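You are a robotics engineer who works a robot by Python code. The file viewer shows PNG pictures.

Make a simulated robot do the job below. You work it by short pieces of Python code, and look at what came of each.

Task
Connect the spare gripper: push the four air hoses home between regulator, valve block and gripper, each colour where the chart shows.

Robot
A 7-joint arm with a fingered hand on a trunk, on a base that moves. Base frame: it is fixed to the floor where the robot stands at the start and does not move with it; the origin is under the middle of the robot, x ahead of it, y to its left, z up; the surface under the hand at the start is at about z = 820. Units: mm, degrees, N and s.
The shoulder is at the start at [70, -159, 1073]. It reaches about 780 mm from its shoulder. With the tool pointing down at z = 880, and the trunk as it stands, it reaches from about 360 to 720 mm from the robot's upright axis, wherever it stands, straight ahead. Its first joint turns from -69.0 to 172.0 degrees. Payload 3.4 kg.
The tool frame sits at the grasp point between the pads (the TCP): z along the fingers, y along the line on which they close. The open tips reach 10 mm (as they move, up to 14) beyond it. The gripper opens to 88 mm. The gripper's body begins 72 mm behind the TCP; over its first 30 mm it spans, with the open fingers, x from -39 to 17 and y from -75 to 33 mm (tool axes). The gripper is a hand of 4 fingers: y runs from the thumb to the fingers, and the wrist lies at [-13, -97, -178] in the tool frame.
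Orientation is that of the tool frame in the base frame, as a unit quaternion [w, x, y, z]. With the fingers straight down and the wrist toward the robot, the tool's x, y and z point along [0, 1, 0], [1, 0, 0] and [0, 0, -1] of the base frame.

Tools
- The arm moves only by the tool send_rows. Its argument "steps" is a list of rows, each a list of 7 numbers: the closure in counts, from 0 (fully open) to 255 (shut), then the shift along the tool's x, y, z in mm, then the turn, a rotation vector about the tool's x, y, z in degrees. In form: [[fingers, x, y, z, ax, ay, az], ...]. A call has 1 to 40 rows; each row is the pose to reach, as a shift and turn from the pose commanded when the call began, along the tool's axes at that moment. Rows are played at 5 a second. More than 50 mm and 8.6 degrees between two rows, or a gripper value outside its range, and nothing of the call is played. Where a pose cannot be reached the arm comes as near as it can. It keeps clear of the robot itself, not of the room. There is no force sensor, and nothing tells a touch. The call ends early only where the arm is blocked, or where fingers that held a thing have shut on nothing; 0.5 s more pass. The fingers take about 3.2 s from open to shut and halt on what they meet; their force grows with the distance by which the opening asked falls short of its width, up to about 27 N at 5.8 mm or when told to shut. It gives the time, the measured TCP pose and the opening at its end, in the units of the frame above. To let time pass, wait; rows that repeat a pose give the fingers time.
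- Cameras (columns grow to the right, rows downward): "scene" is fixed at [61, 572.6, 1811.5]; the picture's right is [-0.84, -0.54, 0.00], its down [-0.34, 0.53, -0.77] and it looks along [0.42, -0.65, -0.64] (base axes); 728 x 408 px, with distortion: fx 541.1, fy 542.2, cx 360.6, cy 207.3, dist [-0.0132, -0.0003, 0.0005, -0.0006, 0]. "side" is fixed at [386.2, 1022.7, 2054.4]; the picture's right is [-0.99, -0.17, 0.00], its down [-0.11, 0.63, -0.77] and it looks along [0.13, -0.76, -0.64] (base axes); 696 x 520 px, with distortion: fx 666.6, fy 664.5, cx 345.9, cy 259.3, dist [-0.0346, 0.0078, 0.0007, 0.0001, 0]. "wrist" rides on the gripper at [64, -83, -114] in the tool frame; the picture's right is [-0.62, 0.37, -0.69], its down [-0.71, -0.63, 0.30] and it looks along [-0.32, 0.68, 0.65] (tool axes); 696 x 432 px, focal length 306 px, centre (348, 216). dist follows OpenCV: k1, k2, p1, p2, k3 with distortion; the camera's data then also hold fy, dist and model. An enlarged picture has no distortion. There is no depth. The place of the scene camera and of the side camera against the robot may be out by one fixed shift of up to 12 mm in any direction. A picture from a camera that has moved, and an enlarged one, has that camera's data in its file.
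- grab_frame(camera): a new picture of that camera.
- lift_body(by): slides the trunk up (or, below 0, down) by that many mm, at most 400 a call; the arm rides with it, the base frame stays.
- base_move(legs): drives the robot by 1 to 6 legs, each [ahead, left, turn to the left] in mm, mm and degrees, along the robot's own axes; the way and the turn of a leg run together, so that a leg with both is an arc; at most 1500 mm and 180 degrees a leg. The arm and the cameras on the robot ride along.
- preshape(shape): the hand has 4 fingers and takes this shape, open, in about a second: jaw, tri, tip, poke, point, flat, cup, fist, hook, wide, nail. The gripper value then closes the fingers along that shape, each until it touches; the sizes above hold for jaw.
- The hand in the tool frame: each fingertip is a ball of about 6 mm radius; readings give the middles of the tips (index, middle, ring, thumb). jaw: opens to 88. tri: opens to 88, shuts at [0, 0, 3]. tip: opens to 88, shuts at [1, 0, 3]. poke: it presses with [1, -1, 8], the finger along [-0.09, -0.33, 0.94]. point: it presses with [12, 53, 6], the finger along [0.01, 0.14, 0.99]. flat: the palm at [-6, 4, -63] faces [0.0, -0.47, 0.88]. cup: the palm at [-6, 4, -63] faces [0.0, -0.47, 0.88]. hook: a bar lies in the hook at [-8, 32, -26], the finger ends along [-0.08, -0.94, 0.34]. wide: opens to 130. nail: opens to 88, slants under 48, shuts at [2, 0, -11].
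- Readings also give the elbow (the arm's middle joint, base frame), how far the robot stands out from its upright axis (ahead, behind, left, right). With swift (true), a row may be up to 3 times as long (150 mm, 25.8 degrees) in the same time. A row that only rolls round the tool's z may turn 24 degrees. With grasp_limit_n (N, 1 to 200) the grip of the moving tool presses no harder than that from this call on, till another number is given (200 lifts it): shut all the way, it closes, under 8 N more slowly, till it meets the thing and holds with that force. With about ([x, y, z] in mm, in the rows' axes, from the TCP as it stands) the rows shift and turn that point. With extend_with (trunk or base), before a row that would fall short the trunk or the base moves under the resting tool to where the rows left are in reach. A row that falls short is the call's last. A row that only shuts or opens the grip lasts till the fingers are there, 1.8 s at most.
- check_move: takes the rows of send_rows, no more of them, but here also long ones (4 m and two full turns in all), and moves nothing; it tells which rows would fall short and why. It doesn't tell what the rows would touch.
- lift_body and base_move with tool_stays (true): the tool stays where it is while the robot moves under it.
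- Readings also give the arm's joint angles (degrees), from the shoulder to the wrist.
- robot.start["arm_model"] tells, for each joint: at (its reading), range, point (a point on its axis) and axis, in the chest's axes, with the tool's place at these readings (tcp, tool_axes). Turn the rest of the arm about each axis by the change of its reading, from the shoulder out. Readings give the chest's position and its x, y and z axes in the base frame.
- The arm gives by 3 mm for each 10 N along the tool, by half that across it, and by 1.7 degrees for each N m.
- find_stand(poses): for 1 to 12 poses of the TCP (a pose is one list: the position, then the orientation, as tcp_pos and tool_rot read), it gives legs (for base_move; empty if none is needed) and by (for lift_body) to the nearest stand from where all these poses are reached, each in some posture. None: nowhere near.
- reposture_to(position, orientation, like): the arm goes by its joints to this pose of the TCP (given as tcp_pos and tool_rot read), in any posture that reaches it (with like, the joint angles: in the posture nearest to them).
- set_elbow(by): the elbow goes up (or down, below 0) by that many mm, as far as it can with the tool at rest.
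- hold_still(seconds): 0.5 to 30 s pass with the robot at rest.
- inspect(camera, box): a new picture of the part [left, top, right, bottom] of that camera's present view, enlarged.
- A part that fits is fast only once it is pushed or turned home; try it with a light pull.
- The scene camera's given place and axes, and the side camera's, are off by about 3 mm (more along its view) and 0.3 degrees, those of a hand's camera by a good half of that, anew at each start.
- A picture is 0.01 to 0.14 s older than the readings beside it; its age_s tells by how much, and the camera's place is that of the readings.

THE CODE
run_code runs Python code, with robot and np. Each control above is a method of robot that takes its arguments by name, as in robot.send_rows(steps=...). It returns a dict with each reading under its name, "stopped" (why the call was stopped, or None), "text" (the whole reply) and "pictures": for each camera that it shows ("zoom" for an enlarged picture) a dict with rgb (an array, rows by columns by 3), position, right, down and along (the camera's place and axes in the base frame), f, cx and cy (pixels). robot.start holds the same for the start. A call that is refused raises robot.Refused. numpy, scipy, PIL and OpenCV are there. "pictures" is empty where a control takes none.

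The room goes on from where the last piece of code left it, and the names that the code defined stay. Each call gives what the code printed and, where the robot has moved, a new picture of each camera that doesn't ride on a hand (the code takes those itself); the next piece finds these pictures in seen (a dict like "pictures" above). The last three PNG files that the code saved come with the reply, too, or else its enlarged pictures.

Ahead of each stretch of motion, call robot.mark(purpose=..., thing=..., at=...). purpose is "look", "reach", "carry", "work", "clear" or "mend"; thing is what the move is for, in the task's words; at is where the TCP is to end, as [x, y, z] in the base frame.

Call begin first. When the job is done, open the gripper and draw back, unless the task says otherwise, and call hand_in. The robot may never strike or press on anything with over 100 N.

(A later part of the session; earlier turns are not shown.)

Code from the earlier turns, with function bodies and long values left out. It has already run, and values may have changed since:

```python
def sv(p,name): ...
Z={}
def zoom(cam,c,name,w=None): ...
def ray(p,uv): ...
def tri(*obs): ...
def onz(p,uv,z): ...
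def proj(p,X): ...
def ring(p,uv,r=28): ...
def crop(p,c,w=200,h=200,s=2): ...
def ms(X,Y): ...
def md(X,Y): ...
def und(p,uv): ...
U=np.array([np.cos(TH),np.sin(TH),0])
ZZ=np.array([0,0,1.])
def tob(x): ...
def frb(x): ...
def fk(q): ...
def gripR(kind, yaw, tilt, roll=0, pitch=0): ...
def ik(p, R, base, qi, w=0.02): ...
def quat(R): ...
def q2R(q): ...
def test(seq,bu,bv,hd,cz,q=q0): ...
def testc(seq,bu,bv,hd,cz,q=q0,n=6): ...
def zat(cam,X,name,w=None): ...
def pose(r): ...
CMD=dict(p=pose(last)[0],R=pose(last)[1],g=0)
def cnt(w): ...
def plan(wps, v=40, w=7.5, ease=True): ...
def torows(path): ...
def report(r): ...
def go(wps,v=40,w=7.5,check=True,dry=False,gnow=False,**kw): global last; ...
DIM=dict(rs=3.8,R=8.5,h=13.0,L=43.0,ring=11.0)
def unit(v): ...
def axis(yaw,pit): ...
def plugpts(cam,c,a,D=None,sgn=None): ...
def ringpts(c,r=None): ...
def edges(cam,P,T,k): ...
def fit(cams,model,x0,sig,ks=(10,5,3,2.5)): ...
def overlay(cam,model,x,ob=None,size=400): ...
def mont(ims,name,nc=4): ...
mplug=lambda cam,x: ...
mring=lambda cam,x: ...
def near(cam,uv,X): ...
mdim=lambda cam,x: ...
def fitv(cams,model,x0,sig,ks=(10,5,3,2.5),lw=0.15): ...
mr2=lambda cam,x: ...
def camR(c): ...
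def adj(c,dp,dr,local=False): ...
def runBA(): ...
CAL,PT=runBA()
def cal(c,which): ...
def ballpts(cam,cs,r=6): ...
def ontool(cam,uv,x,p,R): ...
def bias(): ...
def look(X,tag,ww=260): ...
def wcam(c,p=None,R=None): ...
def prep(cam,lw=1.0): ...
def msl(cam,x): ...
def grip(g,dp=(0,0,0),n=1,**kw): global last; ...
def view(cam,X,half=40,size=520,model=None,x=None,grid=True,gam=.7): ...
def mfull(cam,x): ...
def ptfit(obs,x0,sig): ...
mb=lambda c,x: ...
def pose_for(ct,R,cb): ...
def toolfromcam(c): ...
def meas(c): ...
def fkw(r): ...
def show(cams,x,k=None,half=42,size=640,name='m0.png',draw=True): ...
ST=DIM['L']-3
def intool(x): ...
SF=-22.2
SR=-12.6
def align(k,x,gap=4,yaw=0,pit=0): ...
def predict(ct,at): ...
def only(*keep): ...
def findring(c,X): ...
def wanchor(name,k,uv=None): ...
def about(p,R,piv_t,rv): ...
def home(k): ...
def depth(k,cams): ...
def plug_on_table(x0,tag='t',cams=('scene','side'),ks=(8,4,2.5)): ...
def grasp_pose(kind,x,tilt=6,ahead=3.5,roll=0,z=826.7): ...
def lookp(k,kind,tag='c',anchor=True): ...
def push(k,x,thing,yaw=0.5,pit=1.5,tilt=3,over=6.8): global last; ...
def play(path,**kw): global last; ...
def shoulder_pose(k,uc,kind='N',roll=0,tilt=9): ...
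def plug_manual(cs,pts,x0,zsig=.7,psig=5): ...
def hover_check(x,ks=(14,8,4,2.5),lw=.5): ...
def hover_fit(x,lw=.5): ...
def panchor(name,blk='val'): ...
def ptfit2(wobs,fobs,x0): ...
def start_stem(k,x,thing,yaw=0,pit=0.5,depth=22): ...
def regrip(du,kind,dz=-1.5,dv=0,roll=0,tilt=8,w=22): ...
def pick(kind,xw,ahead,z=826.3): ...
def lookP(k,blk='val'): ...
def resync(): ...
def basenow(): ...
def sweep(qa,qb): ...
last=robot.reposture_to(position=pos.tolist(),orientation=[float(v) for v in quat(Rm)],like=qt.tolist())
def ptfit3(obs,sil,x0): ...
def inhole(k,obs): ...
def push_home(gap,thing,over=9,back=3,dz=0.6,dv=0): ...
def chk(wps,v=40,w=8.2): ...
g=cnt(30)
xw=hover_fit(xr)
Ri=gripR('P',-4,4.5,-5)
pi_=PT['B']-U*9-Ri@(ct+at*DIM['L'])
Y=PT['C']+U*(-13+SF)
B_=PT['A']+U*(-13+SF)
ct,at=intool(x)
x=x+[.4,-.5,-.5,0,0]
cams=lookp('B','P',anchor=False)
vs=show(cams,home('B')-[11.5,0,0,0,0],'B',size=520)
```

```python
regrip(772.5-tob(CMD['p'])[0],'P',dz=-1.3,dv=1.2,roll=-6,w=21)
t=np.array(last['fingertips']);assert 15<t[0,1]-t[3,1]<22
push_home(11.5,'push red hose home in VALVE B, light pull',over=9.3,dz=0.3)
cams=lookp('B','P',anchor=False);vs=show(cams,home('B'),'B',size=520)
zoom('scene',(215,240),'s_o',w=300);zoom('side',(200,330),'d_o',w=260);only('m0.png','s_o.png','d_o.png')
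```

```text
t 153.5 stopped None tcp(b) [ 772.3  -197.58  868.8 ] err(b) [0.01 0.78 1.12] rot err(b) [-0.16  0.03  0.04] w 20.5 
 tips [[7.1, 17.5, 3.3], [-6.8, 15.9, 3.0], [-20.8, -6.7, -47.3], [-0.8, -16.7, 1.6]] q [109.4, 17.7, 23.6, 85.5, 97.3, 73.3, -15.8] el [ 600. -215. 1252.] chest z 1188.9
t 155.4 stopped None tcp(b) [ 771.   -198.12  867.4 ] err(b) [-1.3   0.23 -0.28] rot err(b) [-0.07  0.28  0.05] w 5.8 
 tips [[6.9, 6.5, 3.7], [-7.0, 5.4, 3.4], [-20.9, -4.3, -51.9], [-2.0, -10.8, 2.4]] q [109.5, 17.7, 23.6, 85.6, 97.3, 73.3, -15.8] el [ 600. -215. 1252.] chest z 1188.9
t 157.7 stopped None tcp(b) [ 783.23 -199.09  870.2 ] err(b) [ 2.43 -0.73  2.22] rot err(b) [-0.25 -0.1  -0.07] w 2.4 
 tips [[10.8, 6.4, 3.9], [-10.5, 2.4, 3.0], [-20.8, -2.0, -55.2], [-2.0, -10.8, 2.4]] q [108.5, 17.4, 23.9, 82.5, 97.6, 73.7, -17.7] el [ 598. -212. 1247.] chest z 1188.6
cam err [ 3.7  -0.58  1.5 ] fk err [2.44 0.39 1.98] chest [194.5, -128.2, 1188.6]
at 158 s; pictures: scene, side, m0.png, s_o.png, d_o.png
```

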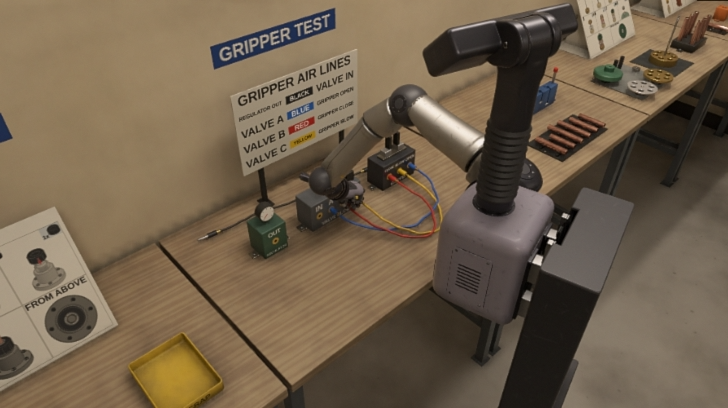

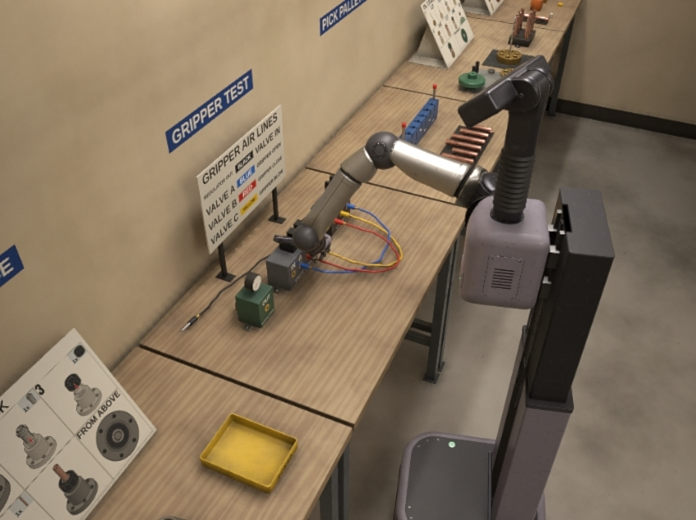

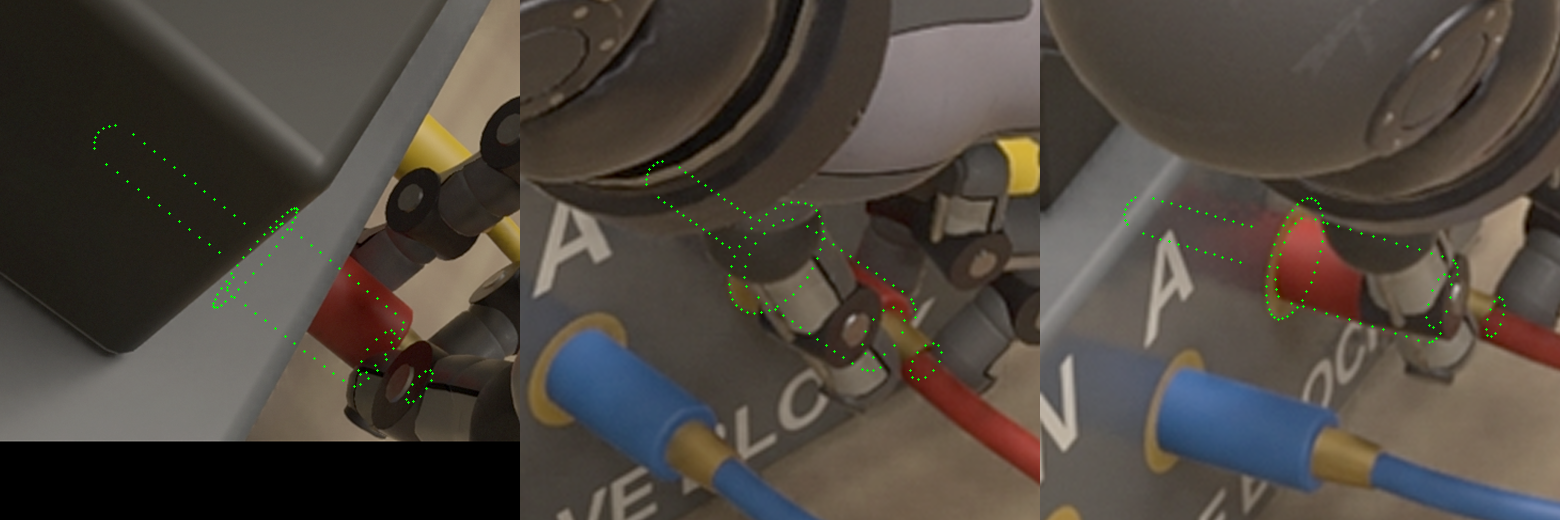

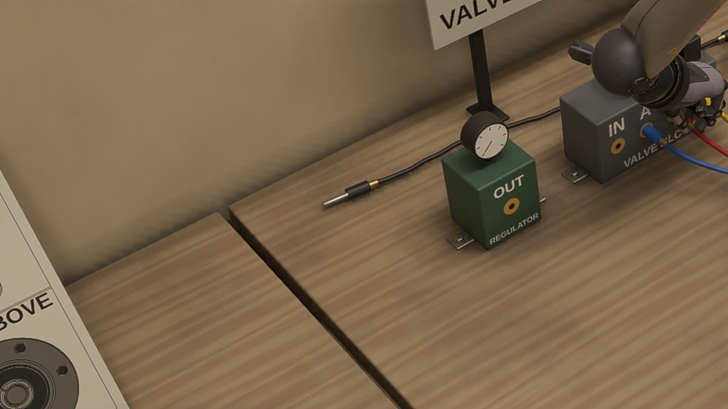

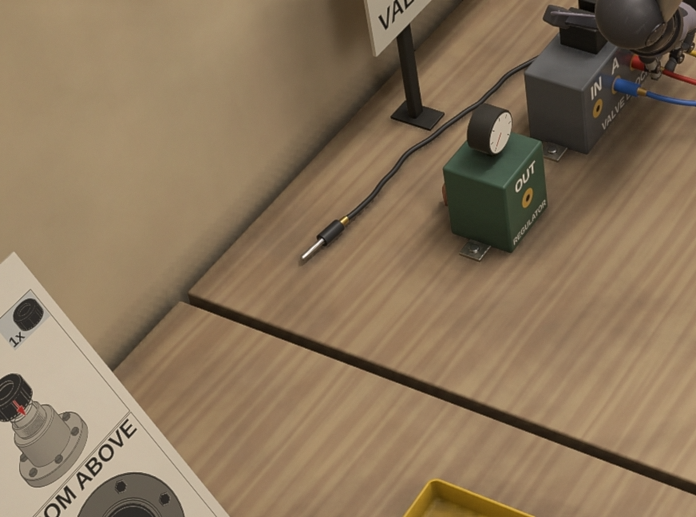

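```python
seq3=[('pre',[900,150,960],gripR('P',75,4)),('bkL',[988,121,829],gripR('P',81,4)),('a',[950,240,960],gripR('P',88,20)),('b',[870,300,1170],gripR('P',90,40)),('c',[770,260,1270],gripR('P',70,50)),('d',[670,160,1260],gripR('P',35,45)),('e',[650,20,1120],gripR('P',5,30)),('f',[680,-85,950],gripR('P',-10,10)),('IN',[793,-114,868],gripR('P',-4,5,-5)),('bkR',[740,170,829],gripR('P',45,4)),('OUT',[793,33,868],gripR('P',-5,5))]
testc(seq3,255,20,33,1188,q=np.array([112,15,24,100,80,60,-20.]));
```

```text
base [ 252.  -45.   18. 1188.]
   pre [121.  28.  27.  84.  82.  49. -73.] 0.0 el [ 657.  -49. 1298.] wr [ 800.  151. 1136.]
   bkL [  88.   25.   37.   42.   90.   33. -100.] 0.0 el [ 673.  -20. 1156.] wr [ 888.  111. 1005.]
   a [106.  28.  42.  63.  85.  33. -90.] 0.0 el [ 673.  -31. 1239.] wr [ 851.  171. 1123.]
   b [125.  38.  57.  84.  82.  42. -78.] 0.0 el [ 651.  -91. 1313.] wr [ 773.  176. 1298.]
   c [130.  45.  78. 110.  66.  77. -43.] 0.0 el [ 638. -132. 1325.] wr [ 630.  158. 1375.]
   d [158.  33.  64. 124.  95. 104.  -6.] 0.0 el [ 559. -124. 1414.] wr [ 504.  162. 1377.]
   e [159.  40.  41. 141. 109. 103.  20.] 0.0 el [ 574. -156. 1393.] wr [ 542.  108. 1268.]
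   f [149.  48.   4. 133.  94.  81.  12.] 0.0 el [ 614. -181. 1335.] wr [ 654.   18. 1123.]
   IN [123.  40.   5. 100.  96.  67. -12.] 0.0 el [ 661. -114. 1282.] wr [ 773.   -0. 1035.]
   bkR [106.  10.  30.  95.  85.  65. -18.] 0.0 el [ 647.   48. 1243.] wr [ 654.  221. 1005.]
   OUT [112.  28.  24.  88. 108.  75.  -9.] 0.0 el [ 670.  -40. 1258.] wr [ 774.  132. 1044.]
at 158 s; pictures: none, as the robot has not moved
```

```python
robot.mark(purpose='clear',thing='red hose at VALVE B',at=frb([720,-140,960]).tolist())
grip(cnt(21))
go([(CMD['p']+ZZ*28-U*2,CMD['R'],cnt(21),16),(frb([720,-140,960]),gripR('P',35,5),cnt(30))],w=8.2)
xk=np.array([988.7,125.4,826,82,-1.])
pg,Rg=grasp_pose('P',xk,tilt=4,roll=-1,ahead=3,z=825.5)
robot.mark(purpose='reach',thing='black hose, near plug',at=pg.tolist())
last=robot.base_move(legs=[[73,71,18.5]]);print(last['text']);resync();print(tob(CMD['p']))
zat('scene',frb(xk[:3]),'s_t');zat('side',frb(xk[:3]),'d_t');only('s_t.png','d_t.png')
```

```text
t 158.8 stopped None tcp(b) [ 780.97 -197.92  867.5 ] err(b) [ 0.17  0.44 -0.48] rot err(b) [-0.17  0.15  0.05] w 21.7 
 tips [[7.3, 17.5, 3.8], [-7.9, 17.5, 4.1], [-20.9, -5.6, -46.8], [-0.1, -17.7, 1.7]] q [108.4, 17.4, 24.0, 82.8, 97.7, 73.6, -17.7] el [ 604. -216. 1248.] chest z 1188.3
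t 161.0 stopped None tcp(b) [ 718.65 -139.58  961.2 ] err(b) [-1.35  0.42  1.2 ] rot err(b) [-0.17  0.16 -0.07] w 28.1 
 tips [[8.9, 20.7, 4.5], [-7.9, 21.3, 3.9], [-20.9, -5.6, -46.8], [0.1, -20.5, 3.1]] q [133.7, 23.8, 26.0, 117.5, 84.0, 65.9, -30.2] el [ 552. -253. 1350.] chest z 1188.3
t: 162.8
tcp_pos: [757.9, -76.5, 960.8]
tool_rot: [-0.014, 0.943, 0.331, 0.039]
grip_width: 28.1
shape: tri
fingertips: [[8.9, 20.7, 4.5], [-7.9, 21.3, 3.9], [-20.9, -5.6, -46.8], [0.1, -20.5, 3.1]]
joint angles: [133.7, 23.8, 26.0, 117.4, 84.1, 65.9, -30.2]
elbow: [596.5, -205.3, 1351.6]
trunk travel left (down, up): [-811.0, 29.0]
robot x, y, heading: [250.2, -47.9, 18.5]
stands out: [503.0, 250.0, 244.0, 330.0]
chest position: [254.4, -46.2, 1188.6]
chest axes: [[0.9489, 0.3157, -0.0011], [-0.3157, 0.9489, 0.0006], [0.0012, -0.0002, 1.0]]
[753.11 115.67 960.69]
at 163 s; pictures: scene, side, s_t.png, d_t.png
```

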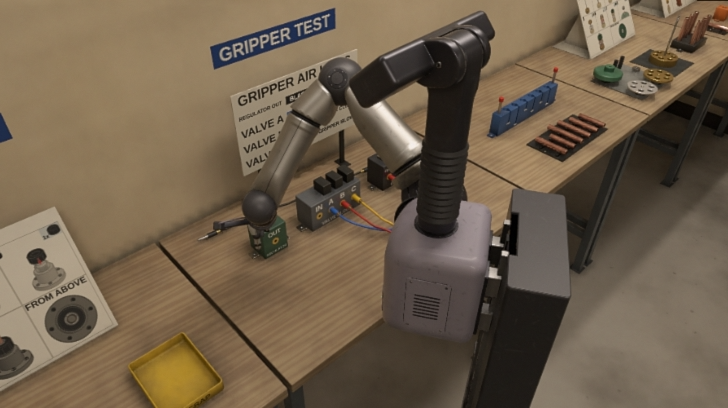

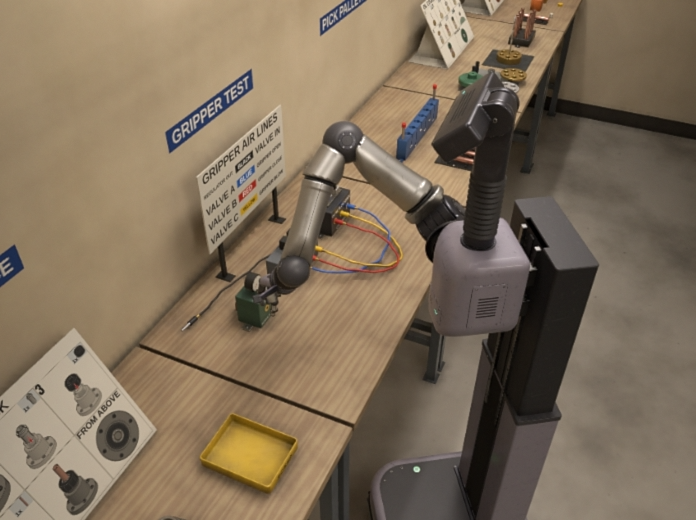

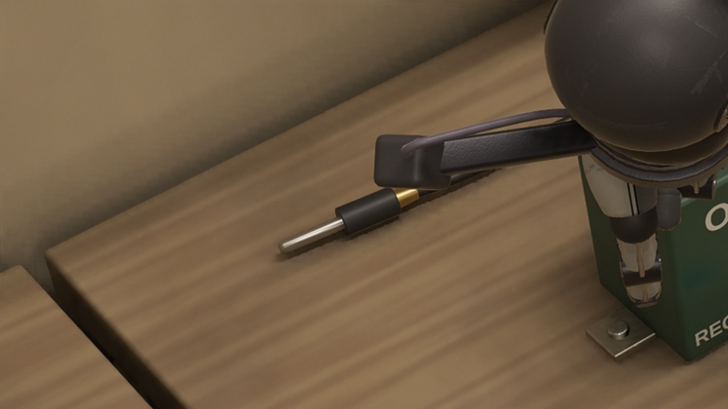

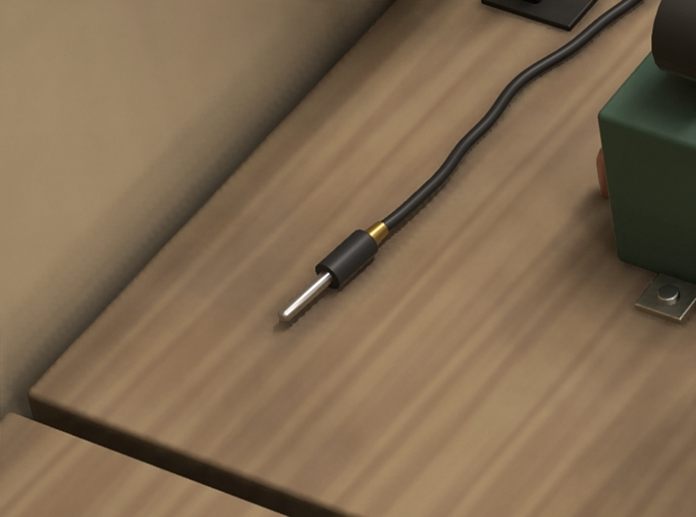

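```python
cs=[cal(Z['s_t'],'s_'),cal(Z['d_t'],'d_')]
xk=plug_manual(cs,[((416,194),(369,212),(286,247)),((384,226),(347,259),(286,316))],xk)
pg,Rg=grasp_pose('P',xk,tilt=4,roll=-1,ahead=3,z=825.5)
go([(frb([870,148,930]),gripR('P',75,4),g),(pg+ZZ*22,Rg,g,30)],v=36)
cams=look(frb(xk[:3])+[0,0,8],'a',ww=200);xw=hover_fit(xk,lw=1)
```

```text
manual [988.31 124.46 825.24  81.64  -1.41] 0.97
t 165.3 stopped None tcp(b) [987.61 121.8  850.3 ] err(b) [-0.19  0.51 -0.19] rot err(b) [-0.08  0.08 -0.25] w 28.1 
 tips [[8.9, 20.7, 4.5], [-7.9, 21.3, 3.9], [-20.9, -5.6, -46.8], [0.1, -20.5, 3.1]] q [94.8, 25.3, 29.8, 50.2, 89.0, 32.6, -93.9] el [ 679.  -24. 1184.] chest z 1187.6
wrist [991.22 123.32 821.83  81.98  -1.41] (34, 36) diff [ 2.92 -1.14 -3.41  0.34 -0.  ]
at 165 s; pictures: scene, side, m0.png
```

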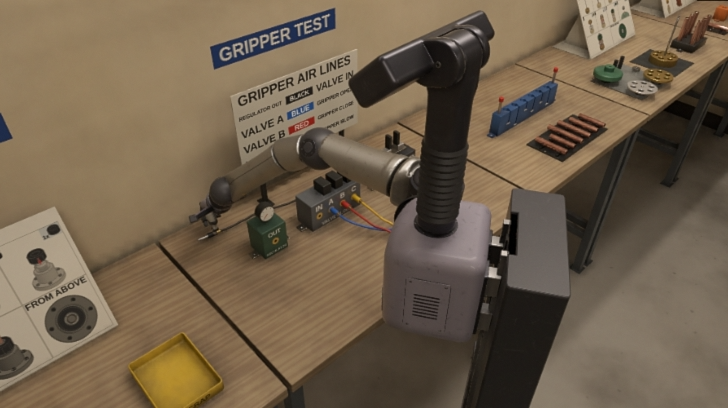

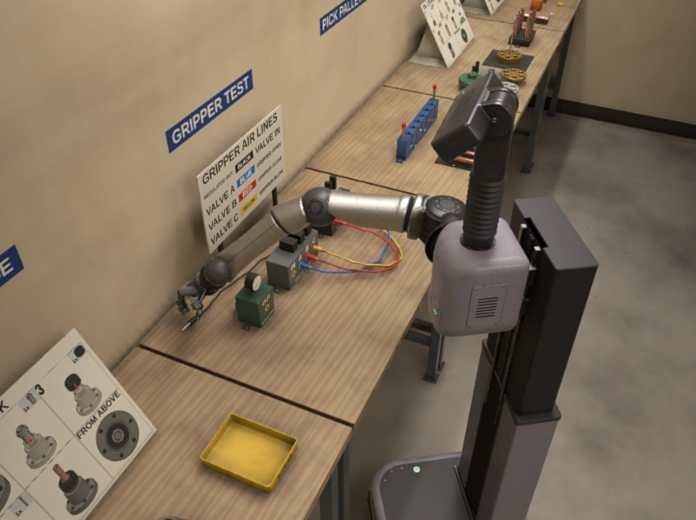

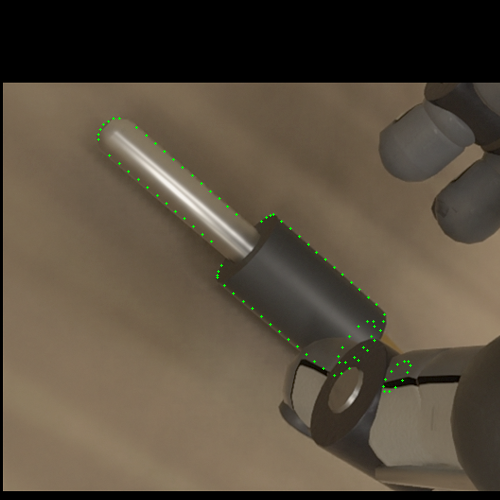

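```python
c=wcam(Z['w_a']);xw[:3]=tob(onz(c,proj(c,frb(xw[:3])),824.8));print(xw)
pg,Rg=grasp_pose('P',xw,tilt=4,roll=-1,ahead=3,z=825.0)
go([(pg+ZZ*14,Rg,g,8),(pg,Rg,g,8)])
c=robot.grab_frame(camera='wrist')['pictures']['wrist'];dz=(meas(c)[0]-CMD['p'])[2];print('dz',dz)
assert dz>0.6
grip(255,grasp_limit_n=12)
cams=look(frb(xk[:3])+[0,0,8],'b',ww=200);only('w_b.png','d_b.png')
```

```text
[989.6  124.67 824.8   81.98  -1.41]
t 166.6 stopped None tcp(b) [988.32 121.06 829.9 ] err(b) [-0.79 -0.44  1.91] rot err(b) [ 0.   -0.02 -0.02] w 28.6 
 tips [[8.9, 20.7, 4.5], [-8.2, 19.9, 2.6], [-20.9, -5.6, -46.8], [0.1, -20.5, 3.1]] q [90.5, 24.2, 30.8, 45.7, 89.7, 30.9, -95.3] el [ 676.  -17. 1165.] chest z 1188.6
dz 2.3961106975532402
t 168.7 stopped None tcp(b) [987.71 121.41 829.8 ] err(b) [-1.4  -0.08  1.81] rot err(b) [ 0.16 -0.01 -0.02] w 7.6 
 tips [[7.6, 6.9, 3.0], [-7.0, 7.9, 2.9], [-21.0, -5.9, -50.2], [-0.3, -13.1, 3.3]] q [90.5, 24.3, 30.9, 45.8, 89.8, 30.9, -95.4] el [ 676.  -17. 1165.] chest z 1188.5
at 169 s; pictures: scene, side, w_b.png, d_b.png
```

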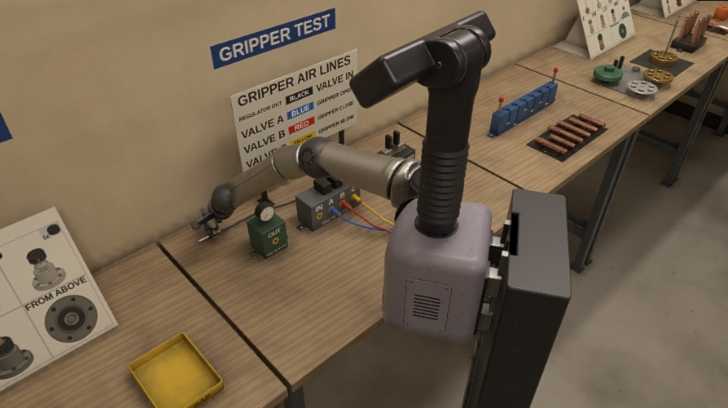

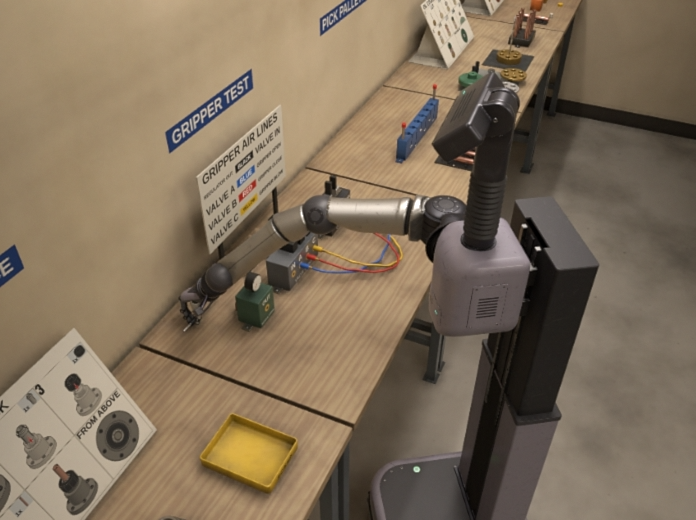

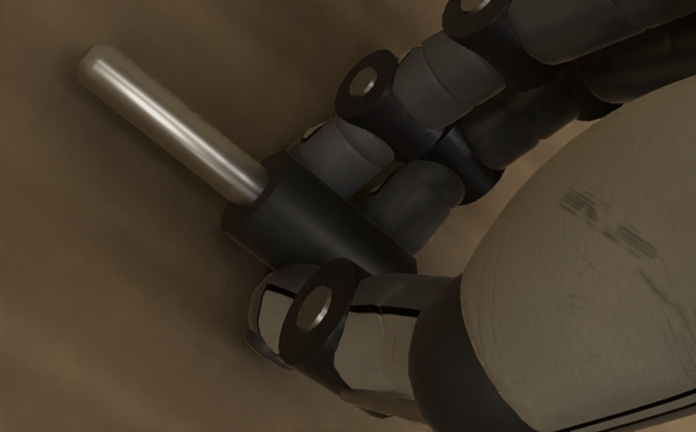

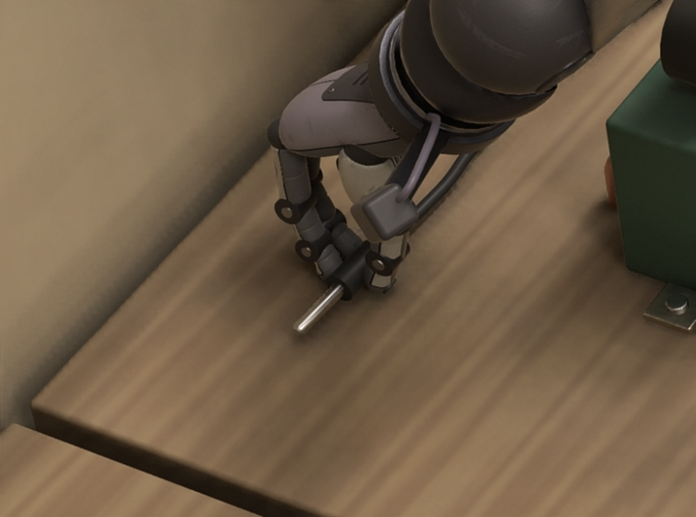

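```python
w1=[(CMD['p']+ZZ*12,CMD['R'],255,8),(frb([984,165,868]),gripR('P',84,10),255,20),(frb([966,265,980]),gripR('P',87,24),255,28),(frb([942,335,1130]),gripR('P',90,40),255,28),(frb([915,340,1225]),gripR('P',90,48),255,28)]
w2=[(frb([820,290,1280]),gripR('P',72,52),255),(frb([710,190,1270]),gripR('P',40,48),255),(frb([660,30,1130]),gripR('P',8,30),255),(frb([690,-85,950]),gripR('P',-8,10),255),(frb([793,-114,868]),gripR('P',-4,5,-5),255)]
print(chk(w1+w2))
robot.mark(purpose='carry',thing='black hose out from behind the blocks to VALVE IN',at=frb([756,-114,869]).tolist())
go(w1)
zoom('scene',(215,215),'s_o',w=300);zoom('side',(200,290),'d_o',w=260);only('s_o.png','d_o.png')
```

```text
(40, 'every row is in reach')
t 173.3 stopped None tcp(b) [ 915.49  338.03 1223.8 ] err(b) [ 0.49 -1.97 -1.2 ] rot err(b) [ 0.13  0.23 -0.33] w 7.6 
 tips [[7.6, 6.9, 3.0], [-7.0, 7.9, 2.9], [-21.4, -4.7, -54.9], [-1.3, -14.5, 3.4]] q [125.0, 26.2, 53.3, 62.7, 104.1, 34.1, -92.1] el [ 645.  -41. 1324.] chest z 1187.5
at 174 s; pictures: scene, side, s_o.png, d_o.png
```

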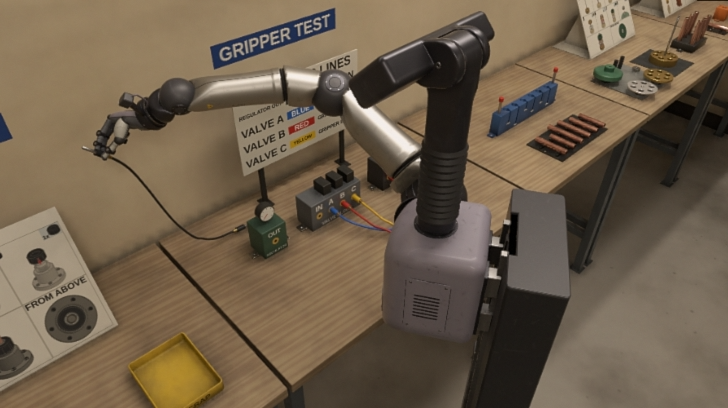

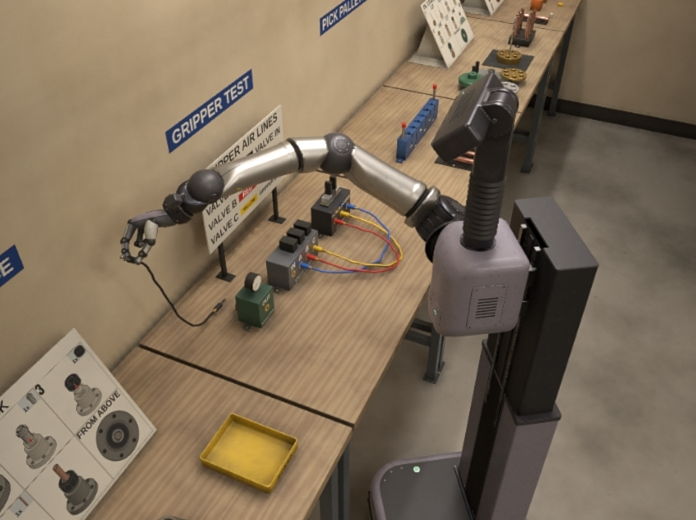

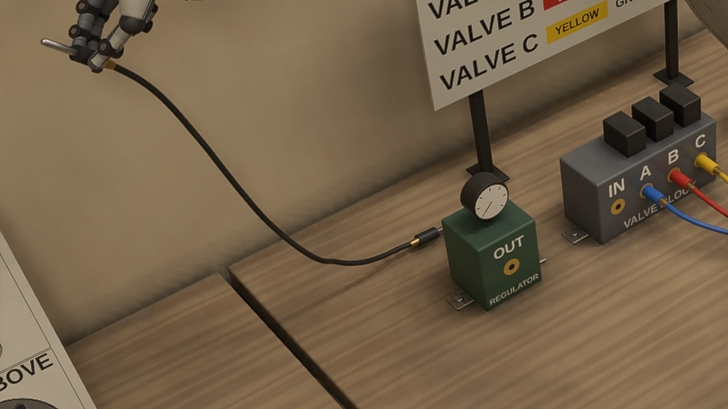

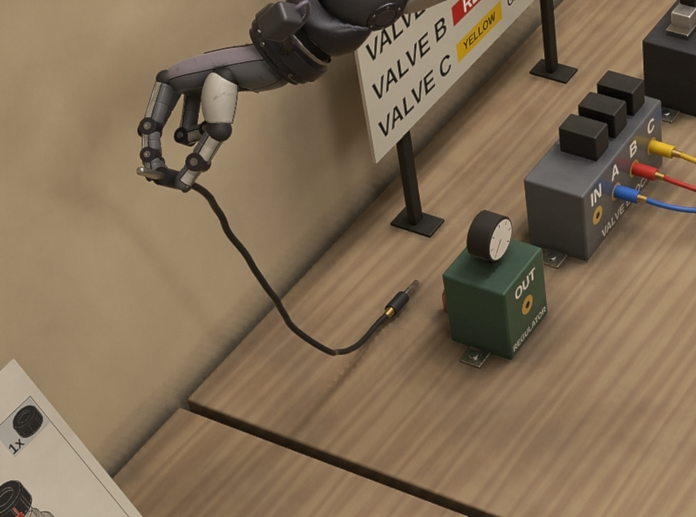

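```python
w2=[(frb([850,372,1262]),gripR('P',90,50),255,24),(frb([770,372,1280]),gripR('P',85,50),255,26),(frb([660,265,1270]),gripR('P',62,46),255,26)]
w3=[(frb([635,70,1130]),gripR('P',20,28),255,28),(frb([670,-75,965]),gripR('P',-8,10),255,28),(frb([793,-114,868]),gripR('P',-4,5,-5),255)]
print(chk(w2+w3))
go(w2)
zoom('scene',(215,235),'s_o',w=300);zoom('side',(240,310),'d_o',w=260);only('s_o.png','d_o.png')
```

```text
(34, 'every row is in reach')
t 177.2 stopped None tcp(b) [ 660.67  263.35 1268.8 ] err(b) [ 0.67 -1.65 -1.2 ] rot err(b) [ 0.19 -0.01 -0.16] w 7.6 
 tips [[7.6, 7.4, 3.1], [-7.0, 7.9, 2.9], [-21.4, -4.7, -54.9], [-1.3, -14.5, 3.4]] q [159.7, 24.8, 59.6, 117.3, 91.0, 76.9, -21.5] el [ 542.  -98. 1429.] chest z 1188.4
at 177 s; pictures: scene, side, s_o.png, d_o.png
```

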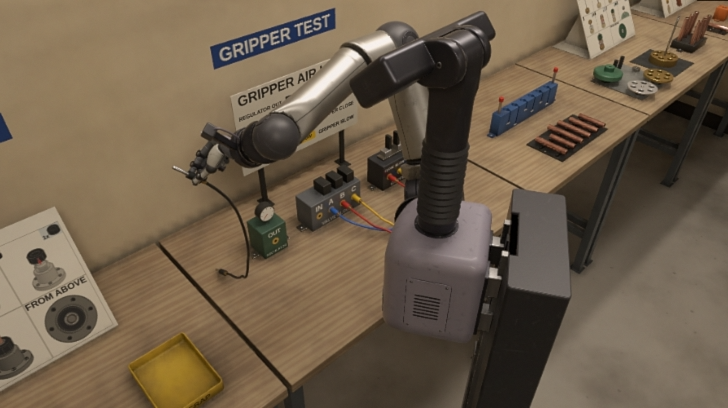

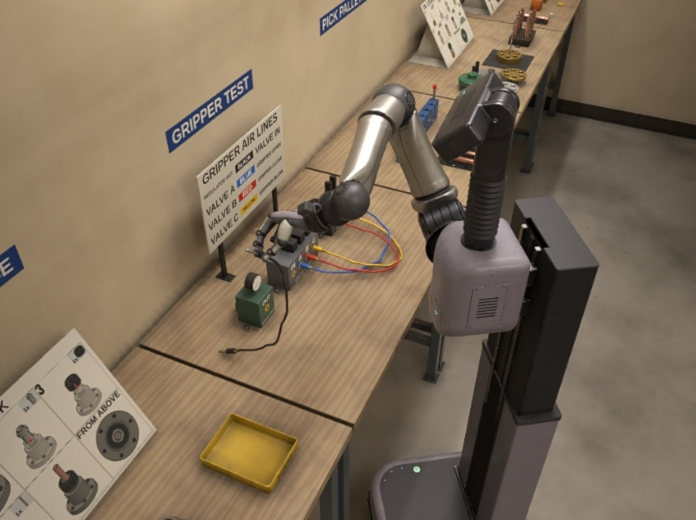

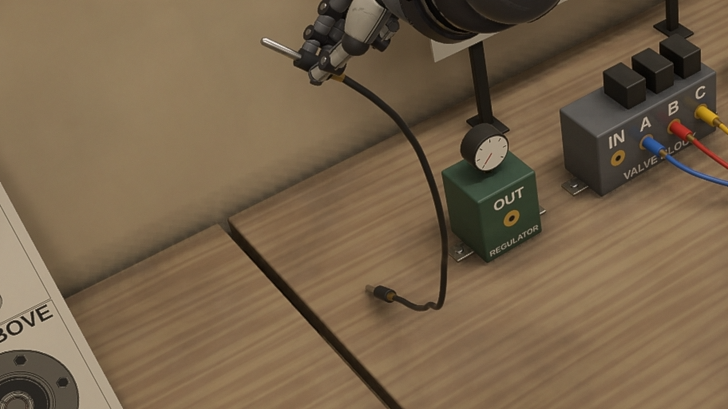

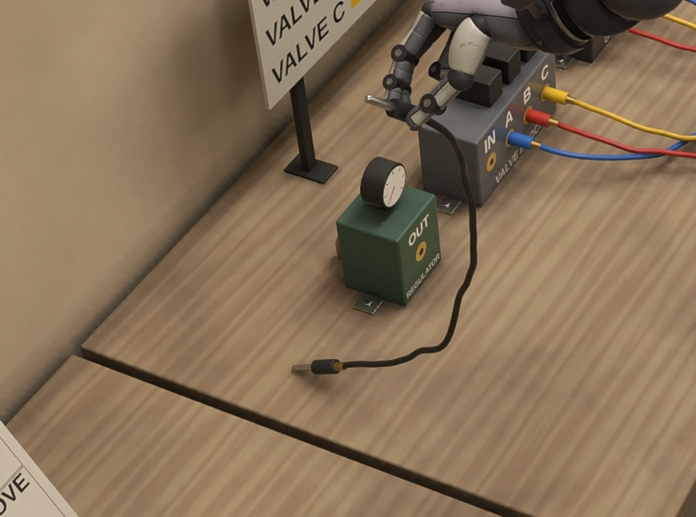

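```python
ct=np.array([3,-4.2,5.5]);at=unit([.99,-.05,.10])
Ri=gripR('P',-2,5.5,-4);pi_=PT['IN']-U*11-Ri@(ct+at*DIM['L'])
w3=[(frb([645,40,1165]),gripR('P',30,30),255,30),(frb([665,-98,985]),gripR('P',4,12),255,28),(frb([722,-114,895]),Ri,255,22),(pi_,Ri,255,14)]
print(chk(w3+[(pi_+U*48,Ri,255)]))
go(w3)
cams=lookP('IN');x=predict(ct,at);print(x);vs=show(cams,x,'IN',size=600,draw=False);only('m0.png')
```

```text
(27, 'would fall short: row 9, 10, 11, 12, 13, 14, 15, 16, 17, 18, 19, 20, 21, 22 (row 9: joint 4 at its end (1 is at the shoulder); short by 21.0 mm and 3.0 degrees; another p')
CHECK: would fall short: row 9, 10, 11, 12, 13, 14, 15, 16, 17, 18, 19, 20, 21, 22 (row 9: joint 4 at its end (1 is at the shoulder); short by 20.0 mm and 3.0 degrees; another posture of the arm reaches the last pose; with extend_with the robot looks for a place from which the rows are in reach)
fingertips at the last pose, as now bent (base frame): [[707.0, -311.0, 867.0], [693.0, -308.0, 866.0], [679.0, -288.0, 921.0], [705.0, -289.0, 865.0]]
Traceback (most recent call last):
  File "code98", line 6, in <module>
    go(w3)
    ~~^^^^
  File "code14", line 10, in go
    if not c['text'].startswith('every row is in reach'): print('CHECK:',c['text']);raise RuntimeError('check failed')
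                                                                                    ^^^^^^^^^^^^^^^^^^^^^^^^^^^^^^^^^^
RuntimeError: check failed
at 177 s; pictures: scene, side
```

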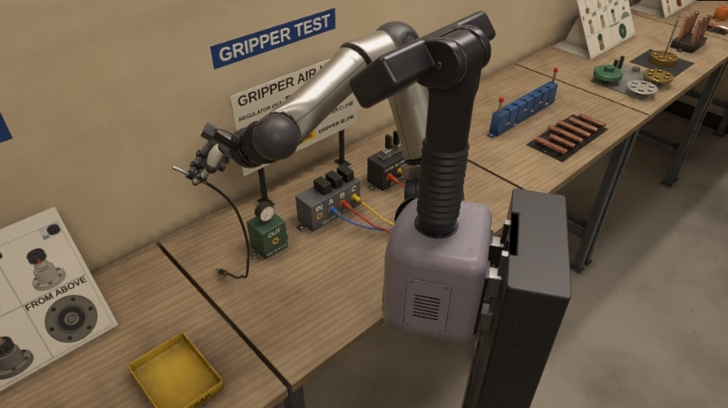

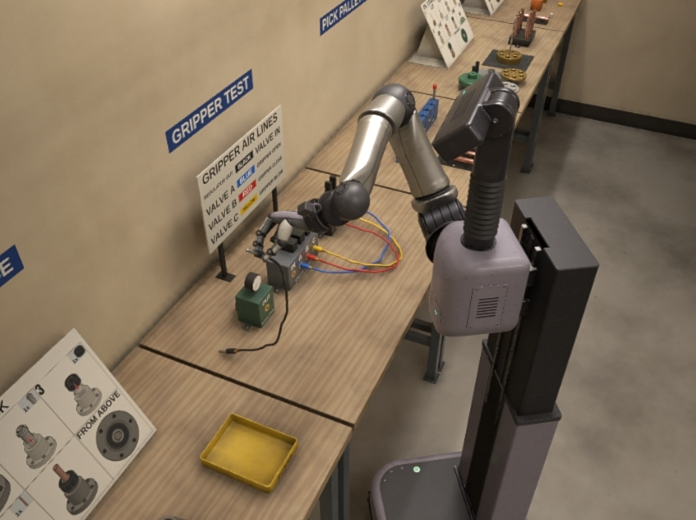

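```python
w3=[(frb([685,50,1160]),gripR('P',26,27),255,30),(frb([700,-95,985]),gripR('P',4,11),255,28),(frb([730,-114,893]),Ri,255,22),(pi_,Ri,255,14)]
c=chk(w3+[(pi_+U*48,Ri,255)]);print(c);assert c[1].startswith('every')
go(w3)
cams=lookP('IN');x=predict(ct,at);print(x);vs=show(cams,x,'IN',size=600,draw=False);only('m0.png')
```

```text
(26, 'every row is in reach')
t 182.9 stopped None tcp(b) [ 754.71 -116.5   870.5 ] err(b) [-0.52 -0.12  0.9 ] rot err(b) [-0.07  0.04 -0.15] w 7.5 
 tips [[7.6, 7.4, 3.1], [-7.0, 7.9, 2.9], [-21.4, -4.7, -54.9], [-1.3, -14.5, 3.4]] q [122.6, 59.7, 18.4, 112.6, 77.5, 85.0, -5.1] el [ 647. -199. 1246.] chest z 1188.6
cam err [-1.99 -1.02  0.21] fk err [-1.55  0.89  1.6 ] chest [254.8, -46.9, 1188.6]
cam u 810.4 edge offset [1.61] (8, 15)
[ 758.88 -112.67  864.13    0.85   -0.47]
at 183 s; pictures: scene, side, m0.png
```

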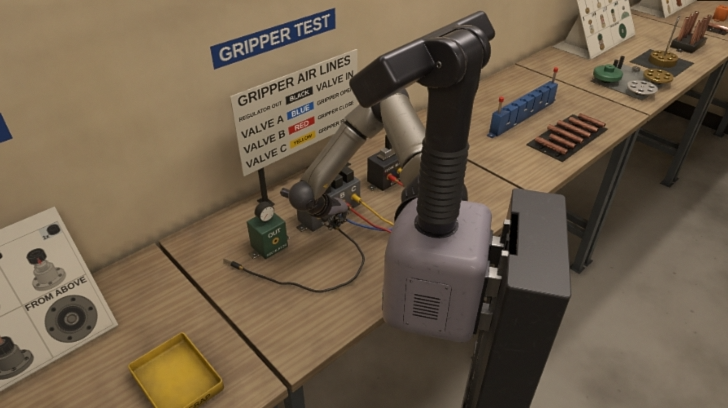

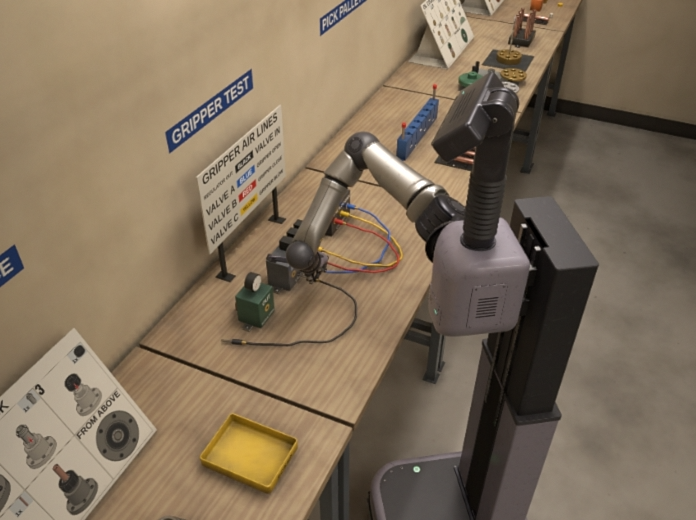

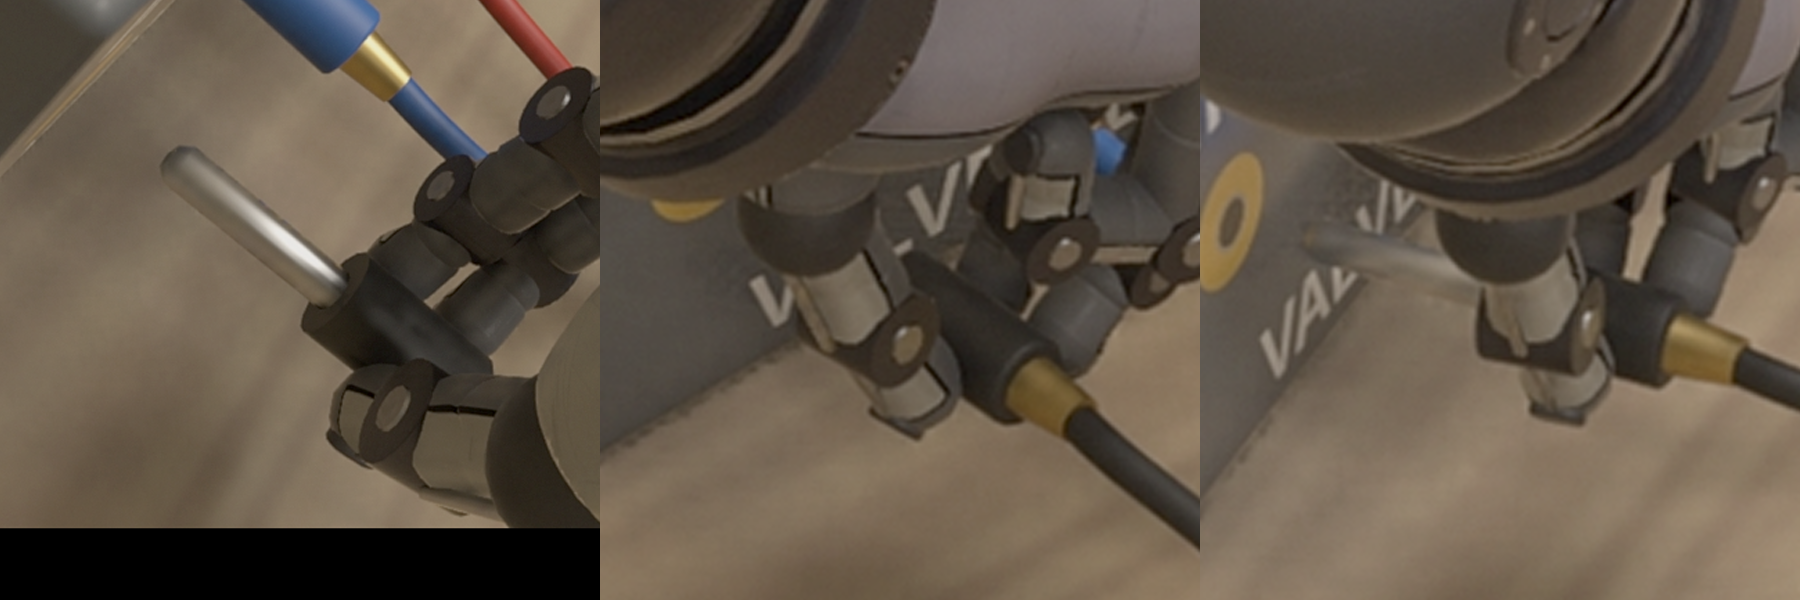

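```python
Y=PT['A']-U*36.6;d=Y-near(vs[0],(400,91),Y);print('blue anchor',tob(d))
v0=dict(vs[0]);v0['position']=v0['position']+d
x=ptfit2([(v0,ST,(185,169)),(v0,13.8,(330,289))],[(vs[1],SR,(429,384)),(vs[1],SF,(478,419)),(vs[2],ST,(122,241)),(vs[2],SR,(476,344)),(vs[2],SF,(540,366))],x)
cams[0]['position']=cams[0]['position']+d
ct,at=intool(x);_=show(cams,x,'IN',size=600,half=48);sv(Z['w_c'],'w_c.png');only('m0.png','w_c.png')
```

```text
blue anchor [ 1.8   1.76 -2.43]
[ 756.69 -112.53  865.5     4.01    3.46   -0.07    1.37    1.06] sd [0.27 0.39 0.43 0.71 0.73] res [-0.29 -0.04  0.36  0.1   0.11  0.3   0.13  0.24  0.12 -0.09 -0.26  0.03 -0.27 -0.41]
tool c [ 0.95 -4.17  3.92] a [ 0.99 -0.1   0.03] tip(b) [ 800.11 -109.49  868.13]
at 183 s; pictures: m0.png, w_c.png
```

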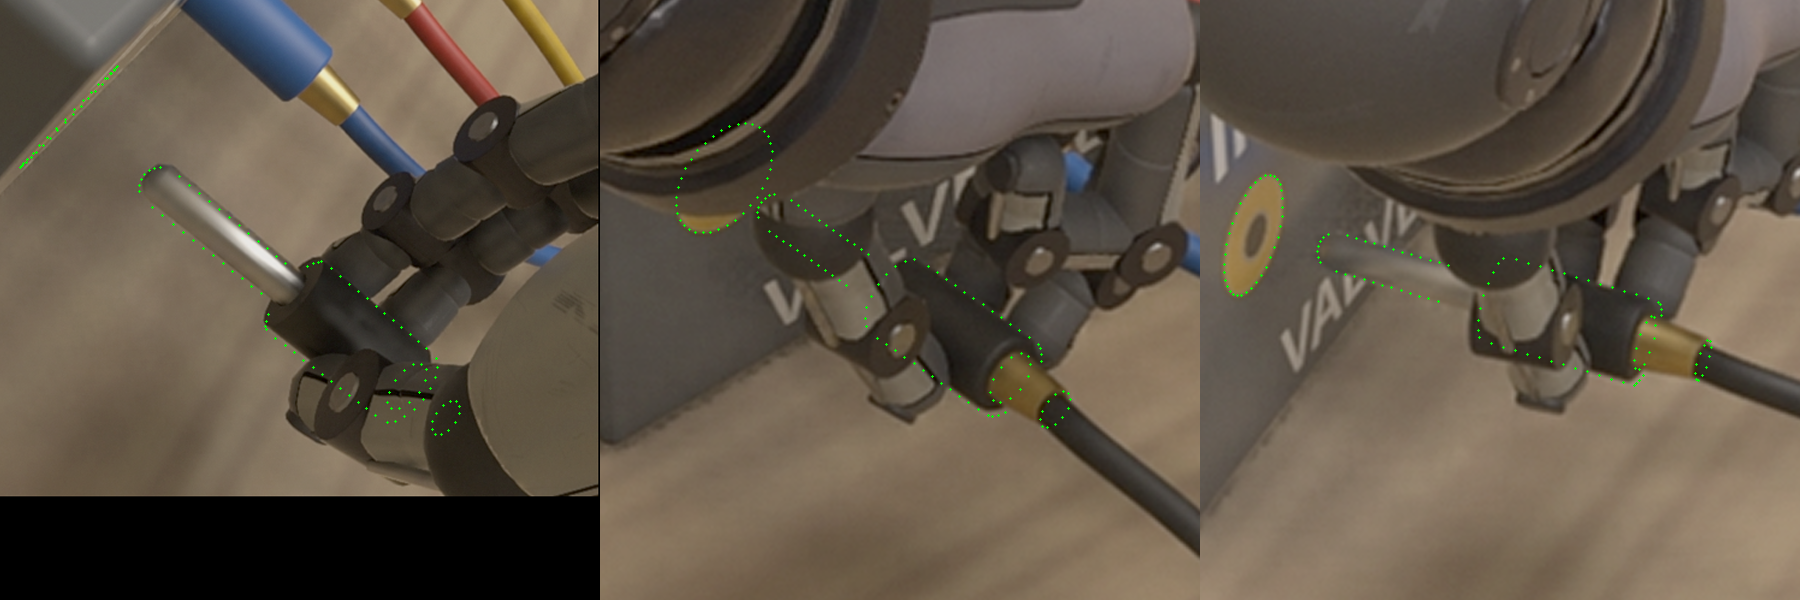

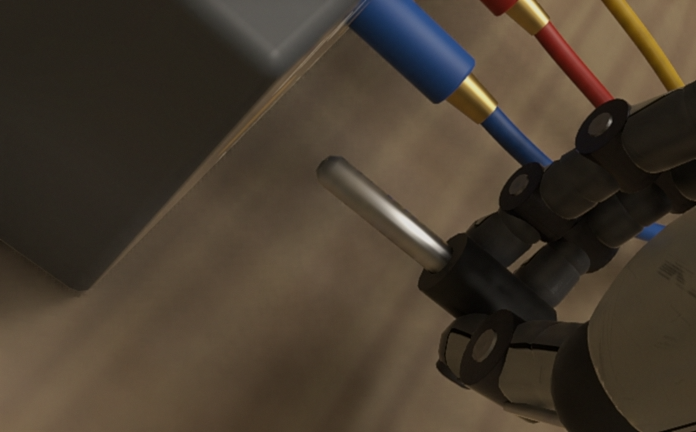

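```python
start_stem('IN',x,'push black hose into VALVE IN',yaw=0.3,pit=0.3)
cams=lookp('IN','P',anchor=False);vs=show(cams,home('IN')-[11.5,0,0,0,0],'IN',size=520);only('m0.png')
```

```text
t 185.2 stopped None tcp(b) [ 785.56 -115.95  868.  ] err(b) [-4.85  0.05  0.27] rot err(b) [ 0.17  0.31 -0.15] w 6.3 
 tips [[7.6, 7.4, 3.1], [-7.0, 7.9, 2.9], [-21.4, -4.7, -54.9], [-1.5, -14.7, 2.6]] q [117.4, 56.1, 22.5, 100.0, 85.5, 83.9, -13.4] el [ 655. -179. 1241.] chest z 1187.4
cam err [-5.35 -1.75  0.32] fk err [-5.44  0.15  0.5 ] chest [252.2, -46.5, 1187.4]
at 185 s; pictures: scene, side, m0.png
```

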